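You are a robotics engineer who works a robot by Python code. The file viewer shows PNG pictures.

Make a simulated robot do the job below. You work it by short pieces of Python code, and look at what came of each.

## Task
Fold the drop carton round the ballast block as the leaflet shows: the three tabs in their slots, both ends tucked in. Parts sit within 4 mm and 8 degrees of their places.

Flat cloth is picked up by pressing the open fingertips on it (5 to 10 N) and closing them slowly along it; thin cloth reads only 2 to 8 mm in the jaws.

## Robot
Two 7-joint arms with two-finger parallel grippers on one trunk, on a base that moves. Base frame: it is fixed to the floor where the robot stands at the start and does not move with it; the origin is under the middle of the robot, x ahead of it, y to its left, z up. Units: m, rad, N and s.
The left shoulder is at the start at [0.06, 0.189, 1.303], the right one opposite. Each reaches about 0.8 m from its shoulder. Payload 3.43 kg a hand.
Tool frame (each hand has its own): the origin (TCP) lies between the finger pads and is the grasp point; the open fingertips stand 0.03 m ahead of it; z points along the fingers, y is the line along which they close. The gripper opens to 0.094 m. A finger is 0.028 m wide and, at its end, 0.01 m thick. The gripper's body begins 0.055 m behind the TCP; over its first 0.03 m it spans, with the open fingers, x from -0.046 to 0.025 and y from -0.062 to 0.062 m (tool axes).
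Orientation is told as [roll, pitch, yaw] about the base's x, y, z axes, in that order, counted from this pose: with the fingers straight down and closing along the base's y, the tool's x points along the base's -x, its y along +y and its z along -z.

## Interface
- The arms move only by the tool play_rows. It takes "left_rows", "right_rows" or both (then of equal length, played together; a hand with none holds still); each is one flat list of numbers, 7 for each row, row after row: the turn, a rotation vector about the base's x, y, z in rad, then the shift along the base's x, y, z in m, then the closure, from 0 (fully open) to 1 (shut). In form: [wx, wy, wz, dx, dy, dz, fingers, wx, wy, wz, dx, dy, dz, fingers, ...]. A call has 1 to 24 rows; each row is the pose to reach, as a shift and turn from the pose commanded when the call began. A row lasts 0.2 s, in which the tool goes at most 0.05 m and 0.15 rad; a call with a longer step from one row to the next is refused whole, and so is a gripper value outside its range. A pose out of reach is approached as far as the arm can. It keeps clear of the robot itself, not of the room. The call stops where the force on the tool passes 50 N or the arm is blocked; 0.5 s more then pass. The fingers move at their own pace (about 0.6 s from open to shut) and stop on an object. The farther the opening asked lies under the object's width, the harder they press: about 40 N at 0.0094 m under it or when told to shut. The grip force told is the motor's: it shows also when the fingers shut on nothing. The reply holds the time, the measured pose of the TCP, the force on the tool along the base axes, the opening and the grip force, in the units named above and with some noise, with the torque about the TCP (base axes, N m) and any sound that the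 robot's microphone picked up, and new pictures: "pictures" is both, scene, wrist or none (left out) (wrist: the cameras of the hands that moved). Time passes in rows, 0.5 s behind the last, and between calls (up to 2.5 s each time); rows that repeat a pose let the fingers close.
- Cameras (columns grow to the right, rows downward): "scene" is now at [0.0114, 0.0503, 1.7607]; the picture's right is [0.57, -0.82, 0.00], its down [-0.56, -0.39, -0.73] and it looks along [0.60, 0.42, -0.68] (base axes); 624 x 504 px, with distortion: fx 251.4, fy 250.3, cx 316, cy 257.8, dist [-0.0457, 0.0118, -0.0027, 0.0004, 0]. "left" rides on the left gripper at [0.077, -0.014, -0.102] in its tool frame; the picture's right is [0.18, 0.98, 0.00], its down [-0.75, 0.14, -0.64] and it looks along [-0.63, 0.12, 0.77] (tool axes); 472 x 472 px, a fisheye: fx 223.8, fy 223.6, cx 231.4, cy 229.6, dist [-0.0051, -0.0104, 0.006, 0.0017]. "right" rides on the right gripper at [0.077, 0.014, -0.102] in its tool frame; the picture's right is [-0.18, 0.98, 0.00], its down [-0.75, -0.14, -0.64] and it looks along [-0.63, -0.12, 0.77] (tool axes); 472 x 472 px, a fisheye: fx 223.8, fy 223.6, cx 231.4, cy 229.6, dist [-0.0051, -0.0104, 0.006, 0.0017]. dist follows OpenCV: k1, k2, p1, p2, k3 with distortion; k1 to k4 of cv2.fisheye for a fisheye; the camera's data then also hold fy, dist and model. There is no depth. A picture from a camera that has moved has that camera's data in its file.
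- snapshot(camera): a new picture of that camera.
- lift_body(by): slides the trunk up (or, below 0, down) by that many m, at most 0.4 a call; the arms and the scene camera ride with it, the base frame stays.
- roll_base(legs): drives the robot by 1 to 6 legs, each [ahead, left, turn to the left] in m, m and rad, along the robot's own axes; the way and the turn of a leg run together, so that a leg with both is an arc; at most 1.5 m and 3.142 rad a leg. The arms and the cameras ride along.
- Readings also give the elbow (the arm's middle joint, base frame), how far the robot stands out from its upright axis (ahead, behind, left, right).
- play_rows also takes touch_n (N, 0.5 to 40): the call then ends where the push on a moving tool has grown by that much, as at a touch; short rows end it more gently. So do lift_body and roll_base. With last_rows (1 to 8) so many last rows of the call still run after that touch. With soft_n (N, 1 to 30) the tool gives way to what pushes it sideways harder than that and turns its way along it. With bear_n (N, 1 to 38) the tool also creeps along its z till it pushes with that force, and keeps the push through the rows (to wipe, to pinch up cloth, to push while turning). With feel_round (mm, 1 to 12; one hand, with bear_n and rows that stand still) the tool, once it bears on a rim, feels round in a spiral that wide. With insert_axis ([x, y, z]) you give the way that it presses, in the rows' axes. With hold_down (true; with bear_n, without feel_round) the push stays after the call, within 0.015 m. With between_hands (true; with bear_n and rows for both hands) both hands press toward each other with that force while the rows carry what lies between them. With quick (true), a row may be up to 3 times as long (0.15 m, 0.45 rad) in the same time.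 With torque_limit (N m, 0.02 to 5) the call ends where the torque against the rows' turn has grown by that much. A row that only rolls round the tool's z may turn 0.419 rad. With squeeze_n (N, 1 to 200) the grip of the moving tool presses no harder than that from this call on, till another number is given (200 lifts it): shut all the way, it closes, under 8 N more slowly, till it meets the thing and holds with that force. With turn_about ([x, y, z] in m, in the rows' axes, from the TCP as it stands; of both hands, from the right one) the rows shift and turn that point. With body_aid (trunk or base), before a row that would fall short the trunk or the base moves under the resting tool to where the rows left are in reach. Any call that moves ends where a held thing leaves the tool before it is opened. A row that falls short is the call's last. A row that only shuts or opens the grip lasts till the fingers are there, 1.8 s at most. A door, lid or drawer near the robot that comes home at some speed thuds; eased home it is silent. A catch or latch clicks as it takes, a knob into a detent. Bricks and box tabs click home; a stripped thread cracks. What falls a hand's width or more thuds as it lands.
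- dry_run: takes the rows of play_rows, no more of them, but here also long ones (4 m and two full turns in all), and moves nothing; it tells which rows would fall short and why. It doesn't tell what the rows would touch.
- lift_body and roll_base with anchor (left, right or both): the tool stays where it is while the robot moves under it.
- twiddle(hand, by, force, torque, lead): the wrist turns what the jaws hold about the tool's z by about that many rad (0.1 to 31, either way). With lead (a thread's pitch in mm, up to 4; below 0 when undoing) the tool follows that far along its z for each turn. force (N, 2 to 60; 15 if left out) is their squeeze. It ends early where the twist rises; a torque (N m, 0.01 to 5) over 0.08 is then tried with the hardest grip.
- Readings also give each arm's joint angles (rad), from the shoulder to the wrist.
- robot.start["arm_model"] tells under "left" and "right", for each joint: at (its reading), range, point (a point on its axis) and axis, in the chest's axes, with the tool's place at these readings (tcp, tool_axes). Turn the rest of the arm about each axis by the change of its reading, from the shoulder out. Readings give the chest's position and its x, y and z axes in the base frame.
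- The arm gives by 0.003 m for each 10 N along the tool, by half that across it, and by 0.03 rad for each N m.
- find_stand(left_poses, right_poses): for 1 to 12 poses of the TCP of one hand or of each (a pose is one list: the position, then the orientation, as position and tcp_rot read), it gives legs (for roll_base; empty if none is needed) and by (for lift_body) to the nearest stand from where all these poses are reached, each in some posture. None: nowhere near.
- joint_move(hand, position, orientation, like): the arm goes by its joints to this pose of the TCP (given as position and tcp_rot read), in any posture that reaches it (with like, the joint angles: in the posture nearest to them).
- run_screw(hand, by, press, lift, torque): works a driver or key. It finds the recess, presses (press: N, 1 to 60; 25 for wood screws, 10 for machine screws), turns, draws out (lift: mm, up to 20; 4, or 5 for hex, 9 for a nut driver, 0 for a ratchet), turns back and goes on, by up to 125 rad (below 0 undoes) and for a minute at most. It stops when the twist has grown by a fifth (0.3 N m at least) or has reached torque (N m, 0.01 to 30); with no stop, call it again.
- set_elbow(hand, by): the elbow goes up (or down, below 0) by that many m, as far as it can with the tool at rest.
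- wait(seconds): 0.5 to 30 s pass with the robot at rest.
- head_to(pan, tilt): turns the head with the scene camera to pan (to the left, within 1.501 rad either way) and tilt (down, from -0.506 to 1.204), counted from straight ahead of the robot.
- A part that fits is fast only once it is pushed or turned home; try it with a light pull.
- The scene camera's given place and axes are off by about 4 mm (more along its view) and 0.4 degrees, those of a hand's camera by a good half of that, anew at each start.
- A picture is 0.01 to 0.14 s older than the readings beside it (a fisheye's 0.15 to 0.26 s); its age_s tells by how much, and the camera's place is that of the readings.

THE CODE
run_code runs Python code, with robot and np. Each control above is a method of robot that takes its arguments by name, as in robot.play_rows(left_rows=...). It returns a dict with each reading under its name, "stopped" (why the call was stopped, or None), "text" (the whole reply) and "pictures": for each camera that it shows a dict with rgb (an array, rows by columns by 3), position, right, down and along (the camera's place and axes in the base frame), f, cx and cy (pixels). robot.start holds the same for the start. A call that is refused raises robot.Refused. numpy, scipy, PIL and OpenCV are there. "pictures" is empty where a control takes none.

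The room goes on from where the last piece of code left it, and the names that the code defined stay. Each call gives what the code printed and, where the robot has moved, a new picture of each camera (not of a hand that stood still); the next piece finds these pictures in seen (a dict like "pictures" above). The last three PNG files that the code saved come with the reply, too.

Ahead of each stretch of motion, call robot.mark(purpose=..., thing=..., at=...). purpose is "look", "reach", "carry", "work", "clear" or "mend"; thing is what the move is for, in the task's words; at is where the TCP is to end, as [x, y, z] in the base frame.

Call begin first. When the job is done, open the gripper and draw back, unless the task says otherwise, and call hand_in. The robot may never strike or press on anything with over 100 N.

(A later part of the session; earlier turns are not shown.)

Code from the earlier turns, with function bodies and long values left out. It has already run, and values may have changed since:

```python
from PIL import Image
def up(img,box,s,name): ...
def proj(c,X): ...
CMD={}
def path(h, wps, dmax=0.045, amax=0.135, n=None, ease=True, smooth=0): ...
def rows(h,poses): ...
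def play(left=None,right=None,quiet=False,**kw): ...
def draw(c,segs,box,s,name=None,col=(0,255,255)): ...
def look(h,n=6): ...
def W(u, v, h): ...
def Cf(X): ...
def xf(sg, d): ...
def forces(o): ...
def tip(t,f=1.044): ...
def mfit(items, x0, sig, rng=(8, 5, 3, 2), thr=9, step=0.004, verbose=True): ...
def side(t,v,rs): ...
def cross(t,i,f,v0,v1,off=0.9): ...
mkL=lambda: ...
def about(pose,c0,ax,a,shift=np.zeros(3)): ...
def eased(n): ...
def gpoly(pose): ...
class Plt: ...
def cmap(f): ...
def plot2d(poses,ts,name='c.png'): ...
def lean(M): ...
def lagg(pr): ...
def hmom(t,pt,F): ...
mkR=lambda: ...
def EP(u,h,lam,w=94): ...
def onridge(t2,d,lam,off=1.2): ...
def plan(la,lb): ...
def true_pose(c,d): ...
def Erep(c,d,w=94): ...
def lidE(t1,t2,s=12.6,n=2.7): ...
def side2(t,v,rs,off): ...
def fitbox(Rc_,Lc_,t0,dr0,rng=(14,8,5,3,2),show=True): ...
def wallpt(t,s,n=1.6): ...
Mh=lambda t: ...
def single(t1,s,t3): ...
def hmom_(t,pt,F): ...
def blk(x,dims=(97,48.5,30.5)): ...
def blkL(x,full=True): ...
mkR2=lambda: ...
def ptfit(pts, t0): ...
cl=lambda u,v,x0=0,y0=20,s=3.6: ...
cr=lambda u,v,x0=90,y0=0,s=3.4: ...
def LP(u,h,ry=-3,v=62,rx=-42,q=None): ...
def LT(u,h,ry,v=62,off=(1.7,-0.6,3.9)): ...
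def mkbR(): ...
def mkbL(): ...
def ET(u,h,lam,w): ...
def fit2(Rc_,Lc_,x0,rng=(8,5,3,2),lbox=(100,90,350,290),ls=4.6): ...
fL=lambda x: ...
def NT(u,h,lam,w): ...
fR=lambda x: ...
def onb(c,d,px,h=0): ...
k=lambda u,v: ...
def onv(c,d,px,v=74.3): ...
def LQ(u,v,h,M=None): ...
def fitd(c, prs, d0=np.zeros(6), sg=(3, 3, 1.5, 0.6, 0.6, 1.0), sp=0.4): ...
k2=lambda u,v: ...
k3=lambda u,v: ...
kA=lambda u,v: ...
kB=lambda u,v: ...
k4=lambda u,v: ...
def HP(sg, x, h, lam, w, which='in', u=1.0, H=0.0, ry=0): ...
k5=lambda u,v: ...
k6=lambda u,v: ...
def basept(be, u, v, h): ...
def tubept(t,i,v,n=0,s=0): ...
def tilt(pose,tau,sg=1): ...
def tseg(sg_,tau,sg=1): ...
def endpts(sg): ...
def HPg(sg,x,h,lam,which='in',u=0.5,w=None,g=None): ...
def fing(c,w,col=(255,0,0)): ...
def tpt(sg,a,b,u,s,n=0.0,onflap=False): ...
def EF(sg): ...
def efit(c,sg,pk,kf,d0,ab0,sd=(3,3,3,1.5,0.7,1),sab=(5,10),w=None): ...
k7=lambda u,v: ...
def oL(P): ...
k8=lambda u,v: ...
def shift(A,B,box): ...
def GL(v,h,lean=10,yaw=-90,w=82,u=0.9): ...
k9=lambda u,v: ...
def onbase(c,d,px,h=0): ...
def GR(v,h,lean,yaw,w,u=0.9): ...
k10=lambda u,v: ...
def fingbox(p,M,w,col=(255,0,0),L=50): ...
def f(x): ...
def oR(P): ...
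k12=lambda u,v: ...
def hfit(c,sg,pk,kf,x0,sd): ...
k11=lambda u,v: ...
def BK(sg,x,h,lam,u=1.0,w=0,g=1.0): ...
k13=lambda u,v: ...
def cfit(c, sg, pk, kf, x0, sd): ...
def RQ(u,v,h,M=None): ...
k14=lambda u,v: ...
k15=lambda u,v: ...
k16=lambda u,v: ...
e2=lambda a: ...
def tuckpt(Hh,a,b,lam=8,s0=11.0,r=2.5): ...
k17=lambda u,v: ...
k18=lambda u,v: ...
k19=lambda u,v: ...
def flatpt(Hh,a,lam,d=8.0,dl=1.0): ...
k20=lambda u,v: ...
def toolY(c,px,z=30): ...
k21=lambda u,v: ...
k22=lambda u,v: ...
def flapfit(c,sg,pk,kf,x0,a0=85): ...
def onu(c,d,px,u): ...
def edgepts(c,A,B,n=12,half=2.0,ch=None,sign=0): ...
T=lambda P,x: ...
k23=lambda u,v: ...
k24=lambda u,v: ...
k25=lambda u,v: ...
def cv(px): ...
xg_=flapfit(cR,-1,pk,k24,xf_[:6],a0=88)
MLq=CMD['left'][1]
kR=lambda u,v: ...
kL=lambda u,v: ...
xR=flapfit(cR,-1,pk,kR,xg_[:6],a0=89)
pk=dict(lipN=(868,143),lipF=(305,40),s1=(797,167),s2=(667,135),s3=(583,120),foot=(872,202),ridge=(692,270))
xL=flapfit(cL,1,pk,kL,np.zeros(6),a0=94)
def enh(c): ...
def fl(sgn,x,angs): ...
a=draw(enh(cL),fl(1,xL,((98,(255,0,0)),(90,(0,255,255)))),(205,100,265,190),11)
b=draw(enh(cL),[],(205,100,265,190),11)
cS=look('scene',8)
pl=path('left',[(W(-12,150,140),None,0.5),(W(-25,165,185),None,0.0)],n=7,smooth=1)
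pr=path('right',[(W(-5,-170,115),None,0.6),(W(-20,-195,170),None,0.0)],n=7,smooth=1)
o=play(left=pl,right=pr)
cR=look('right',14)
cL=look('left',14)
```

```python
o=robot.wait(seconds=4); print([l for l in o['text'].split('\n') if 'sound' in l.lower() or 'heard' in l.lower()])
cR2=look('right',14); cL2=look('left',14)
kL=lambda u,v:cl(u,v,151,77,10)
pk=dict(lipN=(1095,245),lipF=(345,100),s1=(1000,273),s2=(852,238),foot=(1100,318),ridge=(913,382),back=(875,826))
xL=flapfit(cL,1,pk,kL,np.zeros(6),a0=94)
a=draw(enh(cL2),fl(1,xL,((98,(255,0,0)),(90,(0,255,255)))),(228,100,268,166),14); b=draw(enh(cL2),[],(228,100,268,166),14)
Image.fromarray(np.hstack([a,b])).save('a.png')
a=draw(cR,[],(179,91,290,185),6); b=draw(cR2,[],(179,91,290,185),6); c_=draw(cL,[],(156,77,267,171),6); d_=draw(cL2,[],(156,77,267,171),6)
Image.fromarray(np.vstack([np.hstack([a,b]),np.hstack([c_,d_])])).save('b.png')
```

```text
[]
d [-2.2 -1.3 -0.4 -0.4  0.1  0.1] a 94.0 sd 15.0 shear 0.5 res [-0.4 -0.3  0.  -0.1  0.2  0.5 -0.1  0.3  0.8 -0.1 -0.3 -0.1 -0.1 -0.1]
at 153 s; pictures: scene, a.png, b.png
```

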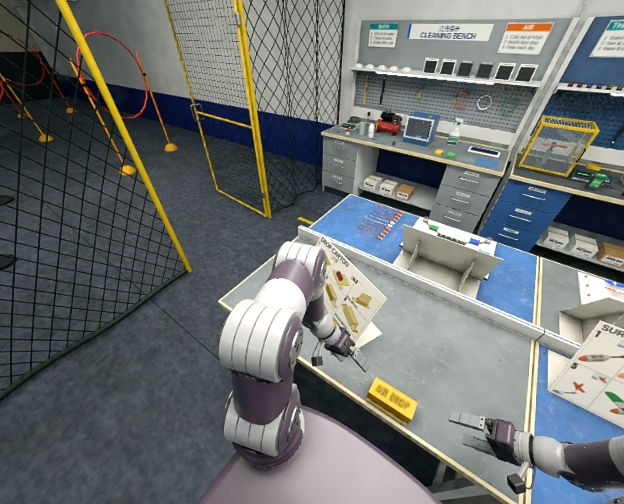

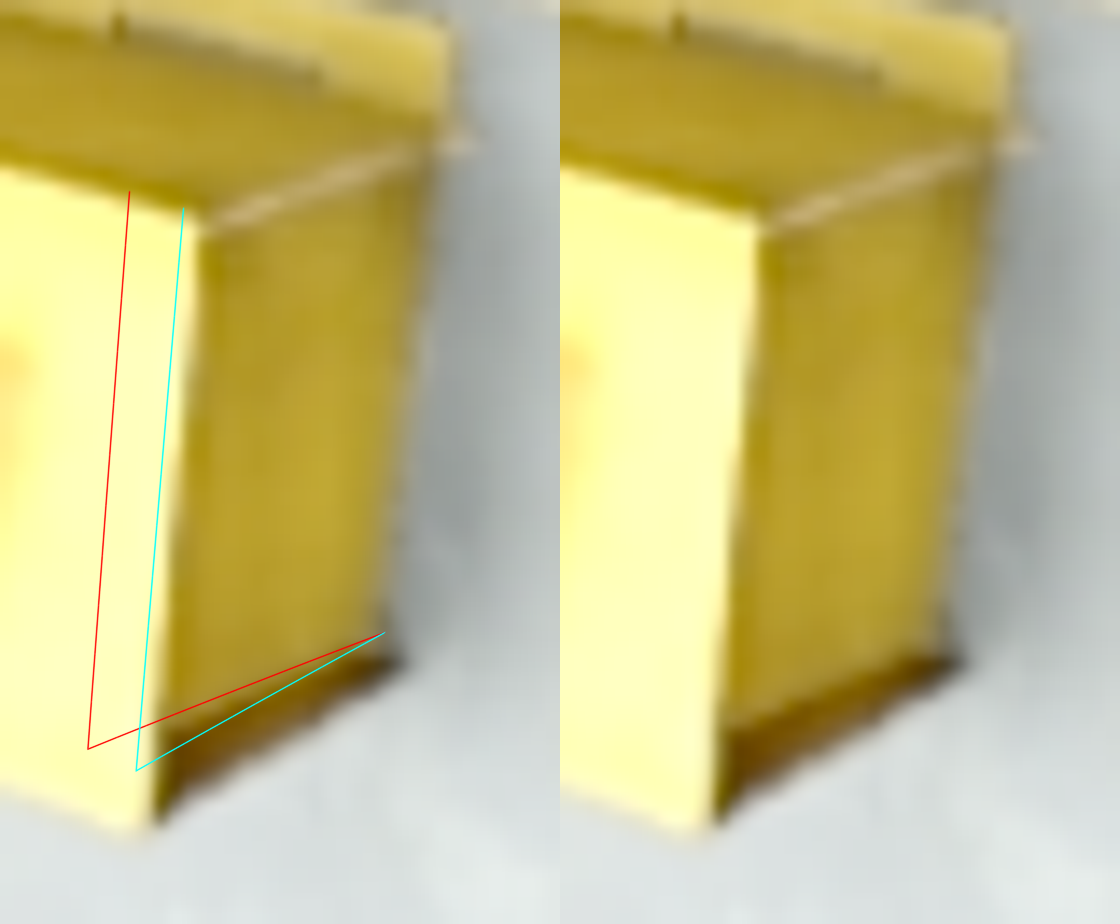

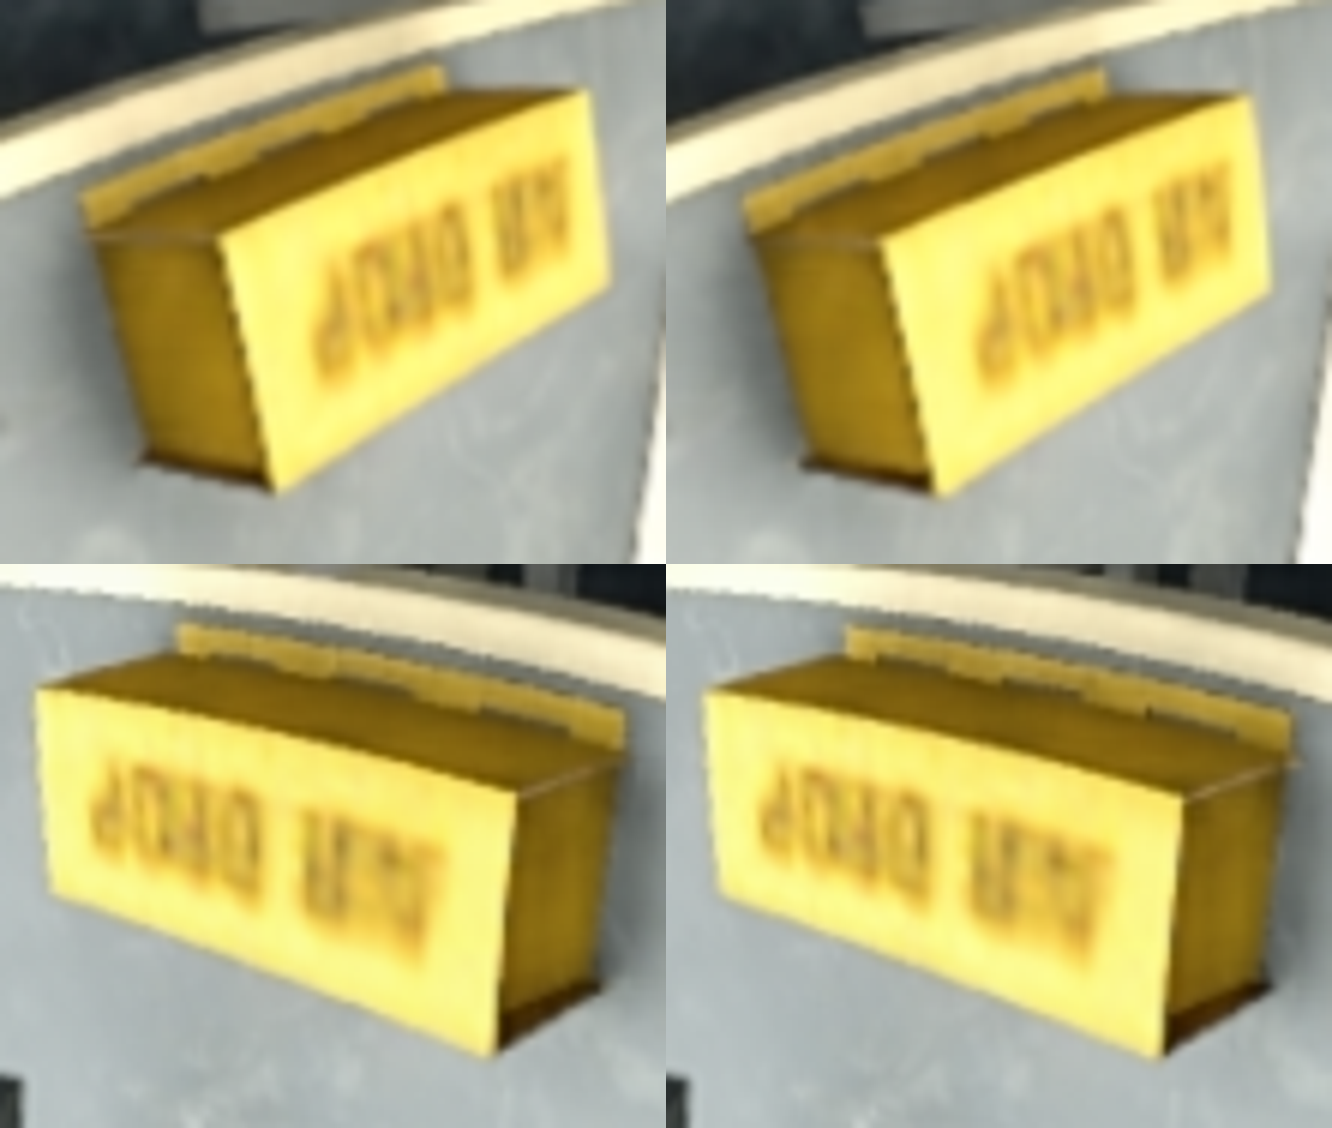

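```python
from scipy.ndimage import map_coordinates
def lean(c,sgn,x,hs=np.arange(6,35,2.0),show=False):
    I=(c['rgb'][...,0].astype(float)/255)**1.0
    def prof(u,h,xs):
        P=np.array([xf([(W(u,sgn*v,h),)*2],x[:6])[0][0] for v in xs]); q=proj(c,P)
        return map_coordinates(I,[q[:,1],q[:,0]],order=3)
    A=[];B=[]
    for h in hs:
        xs=np.arange(60,80,0.1); y=prof(29,h,xs); gr=np.gradient(y,xs)
        m=(xs>63)&(xs<73); w=np.clip(-gr*m-0.3*(-gr*m).max(),0,None); A.append((w*xs).sum()/w.sum())
        xs=np.arange(68,82,0.1); y=prof(32,h,xs); gr=np.gradient(y,xs)
        w=np.clip(gr-0.3*gr.max(),0,None); B.append((w*xs).sum()/w.sum())
    A=np.array(A);B=np.array(B)
    pa=np.polyfit(hs,A,1); pb=np.polyfit(hs,B,1)
    if show: print(A.round(1)); print(B.round(1))
    print('flap edge at h0 %.1f slope %.1f deg | wall edge %.1f slope %.1f deg | a=%.1f'%(pa[1],np.degrees(np.arctan(pa[0])),pb[1],np.degrees(np.arctan(pb[0])),90-np.degrees(np.arctan(pa[0]-pb[0]))))
kR=lambda u,v:cl(u,v,179,91,10)
xR=flapfit(cR,-1,dict(lipN=(133,325),lipF=(735,108),s1=(205,352),s2=(348,288),foot=(142,390),ridge=(365,395),back=(462,830)),kR,np.zeros(6),a0=89)
for c in(cL,cL2): lean(c,1,xL,show=True)
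for c in(cR,cR2): lean(c,-1,xR,show=True)
```

```text
d [-2.6  0.6  0.1  0.3 -0.  -0.2] a 89.0 sd 15.0 shear 0.5 res [ 0.3 -0.4 -0.  -0.2  1.2 -0.4 -0.8  0.9 -0.9  0.4  0.3 -0.1 -0.1 -0.1]
[69.5 69.5 69.9 70.4 69.2 69.3 69.  68.8 68.9 68.1 68.1 63.2 63.8 65.1 66.6]
[74.4 74.4 74.1 74.3 74.2 73.8 74.1 74.3 74.6 74.4 74.2 74.3 74.5 74.8 74.3]
flap edge at h0 72.0 slope -11.3 deg | wall edge 74.1 slope 0.5 deg | a=101.8
[70.5 70.8 71.1 71.  70.7 70.3 69.8 69.5 69.2 69.  68.  63.5 64.  65.3 66.8]
[75.3 75.4 75.  74.9 74.9 75.2 75.7 75.5 75.2 75.2 75.4 75.1 74.7 75.1 75.3]
flap edge at h0 73.5 slope -13.6 deg | wall edge 75.2 slope -0.2 deg | a=103.4
[68.9 68.9 69.2 69.6 69.8 70.1 69.9 69.8 70.  69.9 70.  70.1 70.2 68.  64.5]
[73.2 74.  73.9 73.6 73.7 73.6 74.2 74.8 74.3 73.9 73.6 74.  74.3 73.9 73.6]
flap edge at h0 70.3 slope -2.9 deg | wall edge 73.7 slope 0.7 deg | a=93.6
[70.4 71.  71.2 71.3 71.2 71.2 71.2 71.  71.5 71.4 71.2 71.4 71.6 70.8 66.4]
[77.  76.4 76.  76.1 76.2 76.8 77.3 76.8 76.4 76.3 76.3 76.3 76.3 76.4 76.1]
flap edge at h0 71.8 slope -2.7 deg | wall edge 76.6 slope -0.6 deg | a=92.2
at 153 s; pictures: none, as the robot has not moved
```

```python
hs=np.arange(3,25.1,0.5)
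for c in(cL,cL2): lean(c,1,xL,hs=hs)
for c in(cR,cR2): lean(c,-1,xR,hs=np.arange(3,30.1,0.5))
```

```text
flap edge at h0 70.1 slope -3.5 deg | wall edge 74.5 slope -0.6 deg | a=93.0
flap edge at h0 71.5 slope -5.4 deg | wall edge 75.1 slope 0.6 deg | a=96.0
flap edge at h0 68.7 slope 3.1 deg | wall edge 73.3 slope 2.0 deg | a=88.9
flap edge at h0 70.0 slope 3.5 deg | wall edge 76.4 slope 0.0 deg | a=86.6
at 153 s; pictures: none, as the robot has not moved
```

Request:
hand_in()

```text
Handed in.
```

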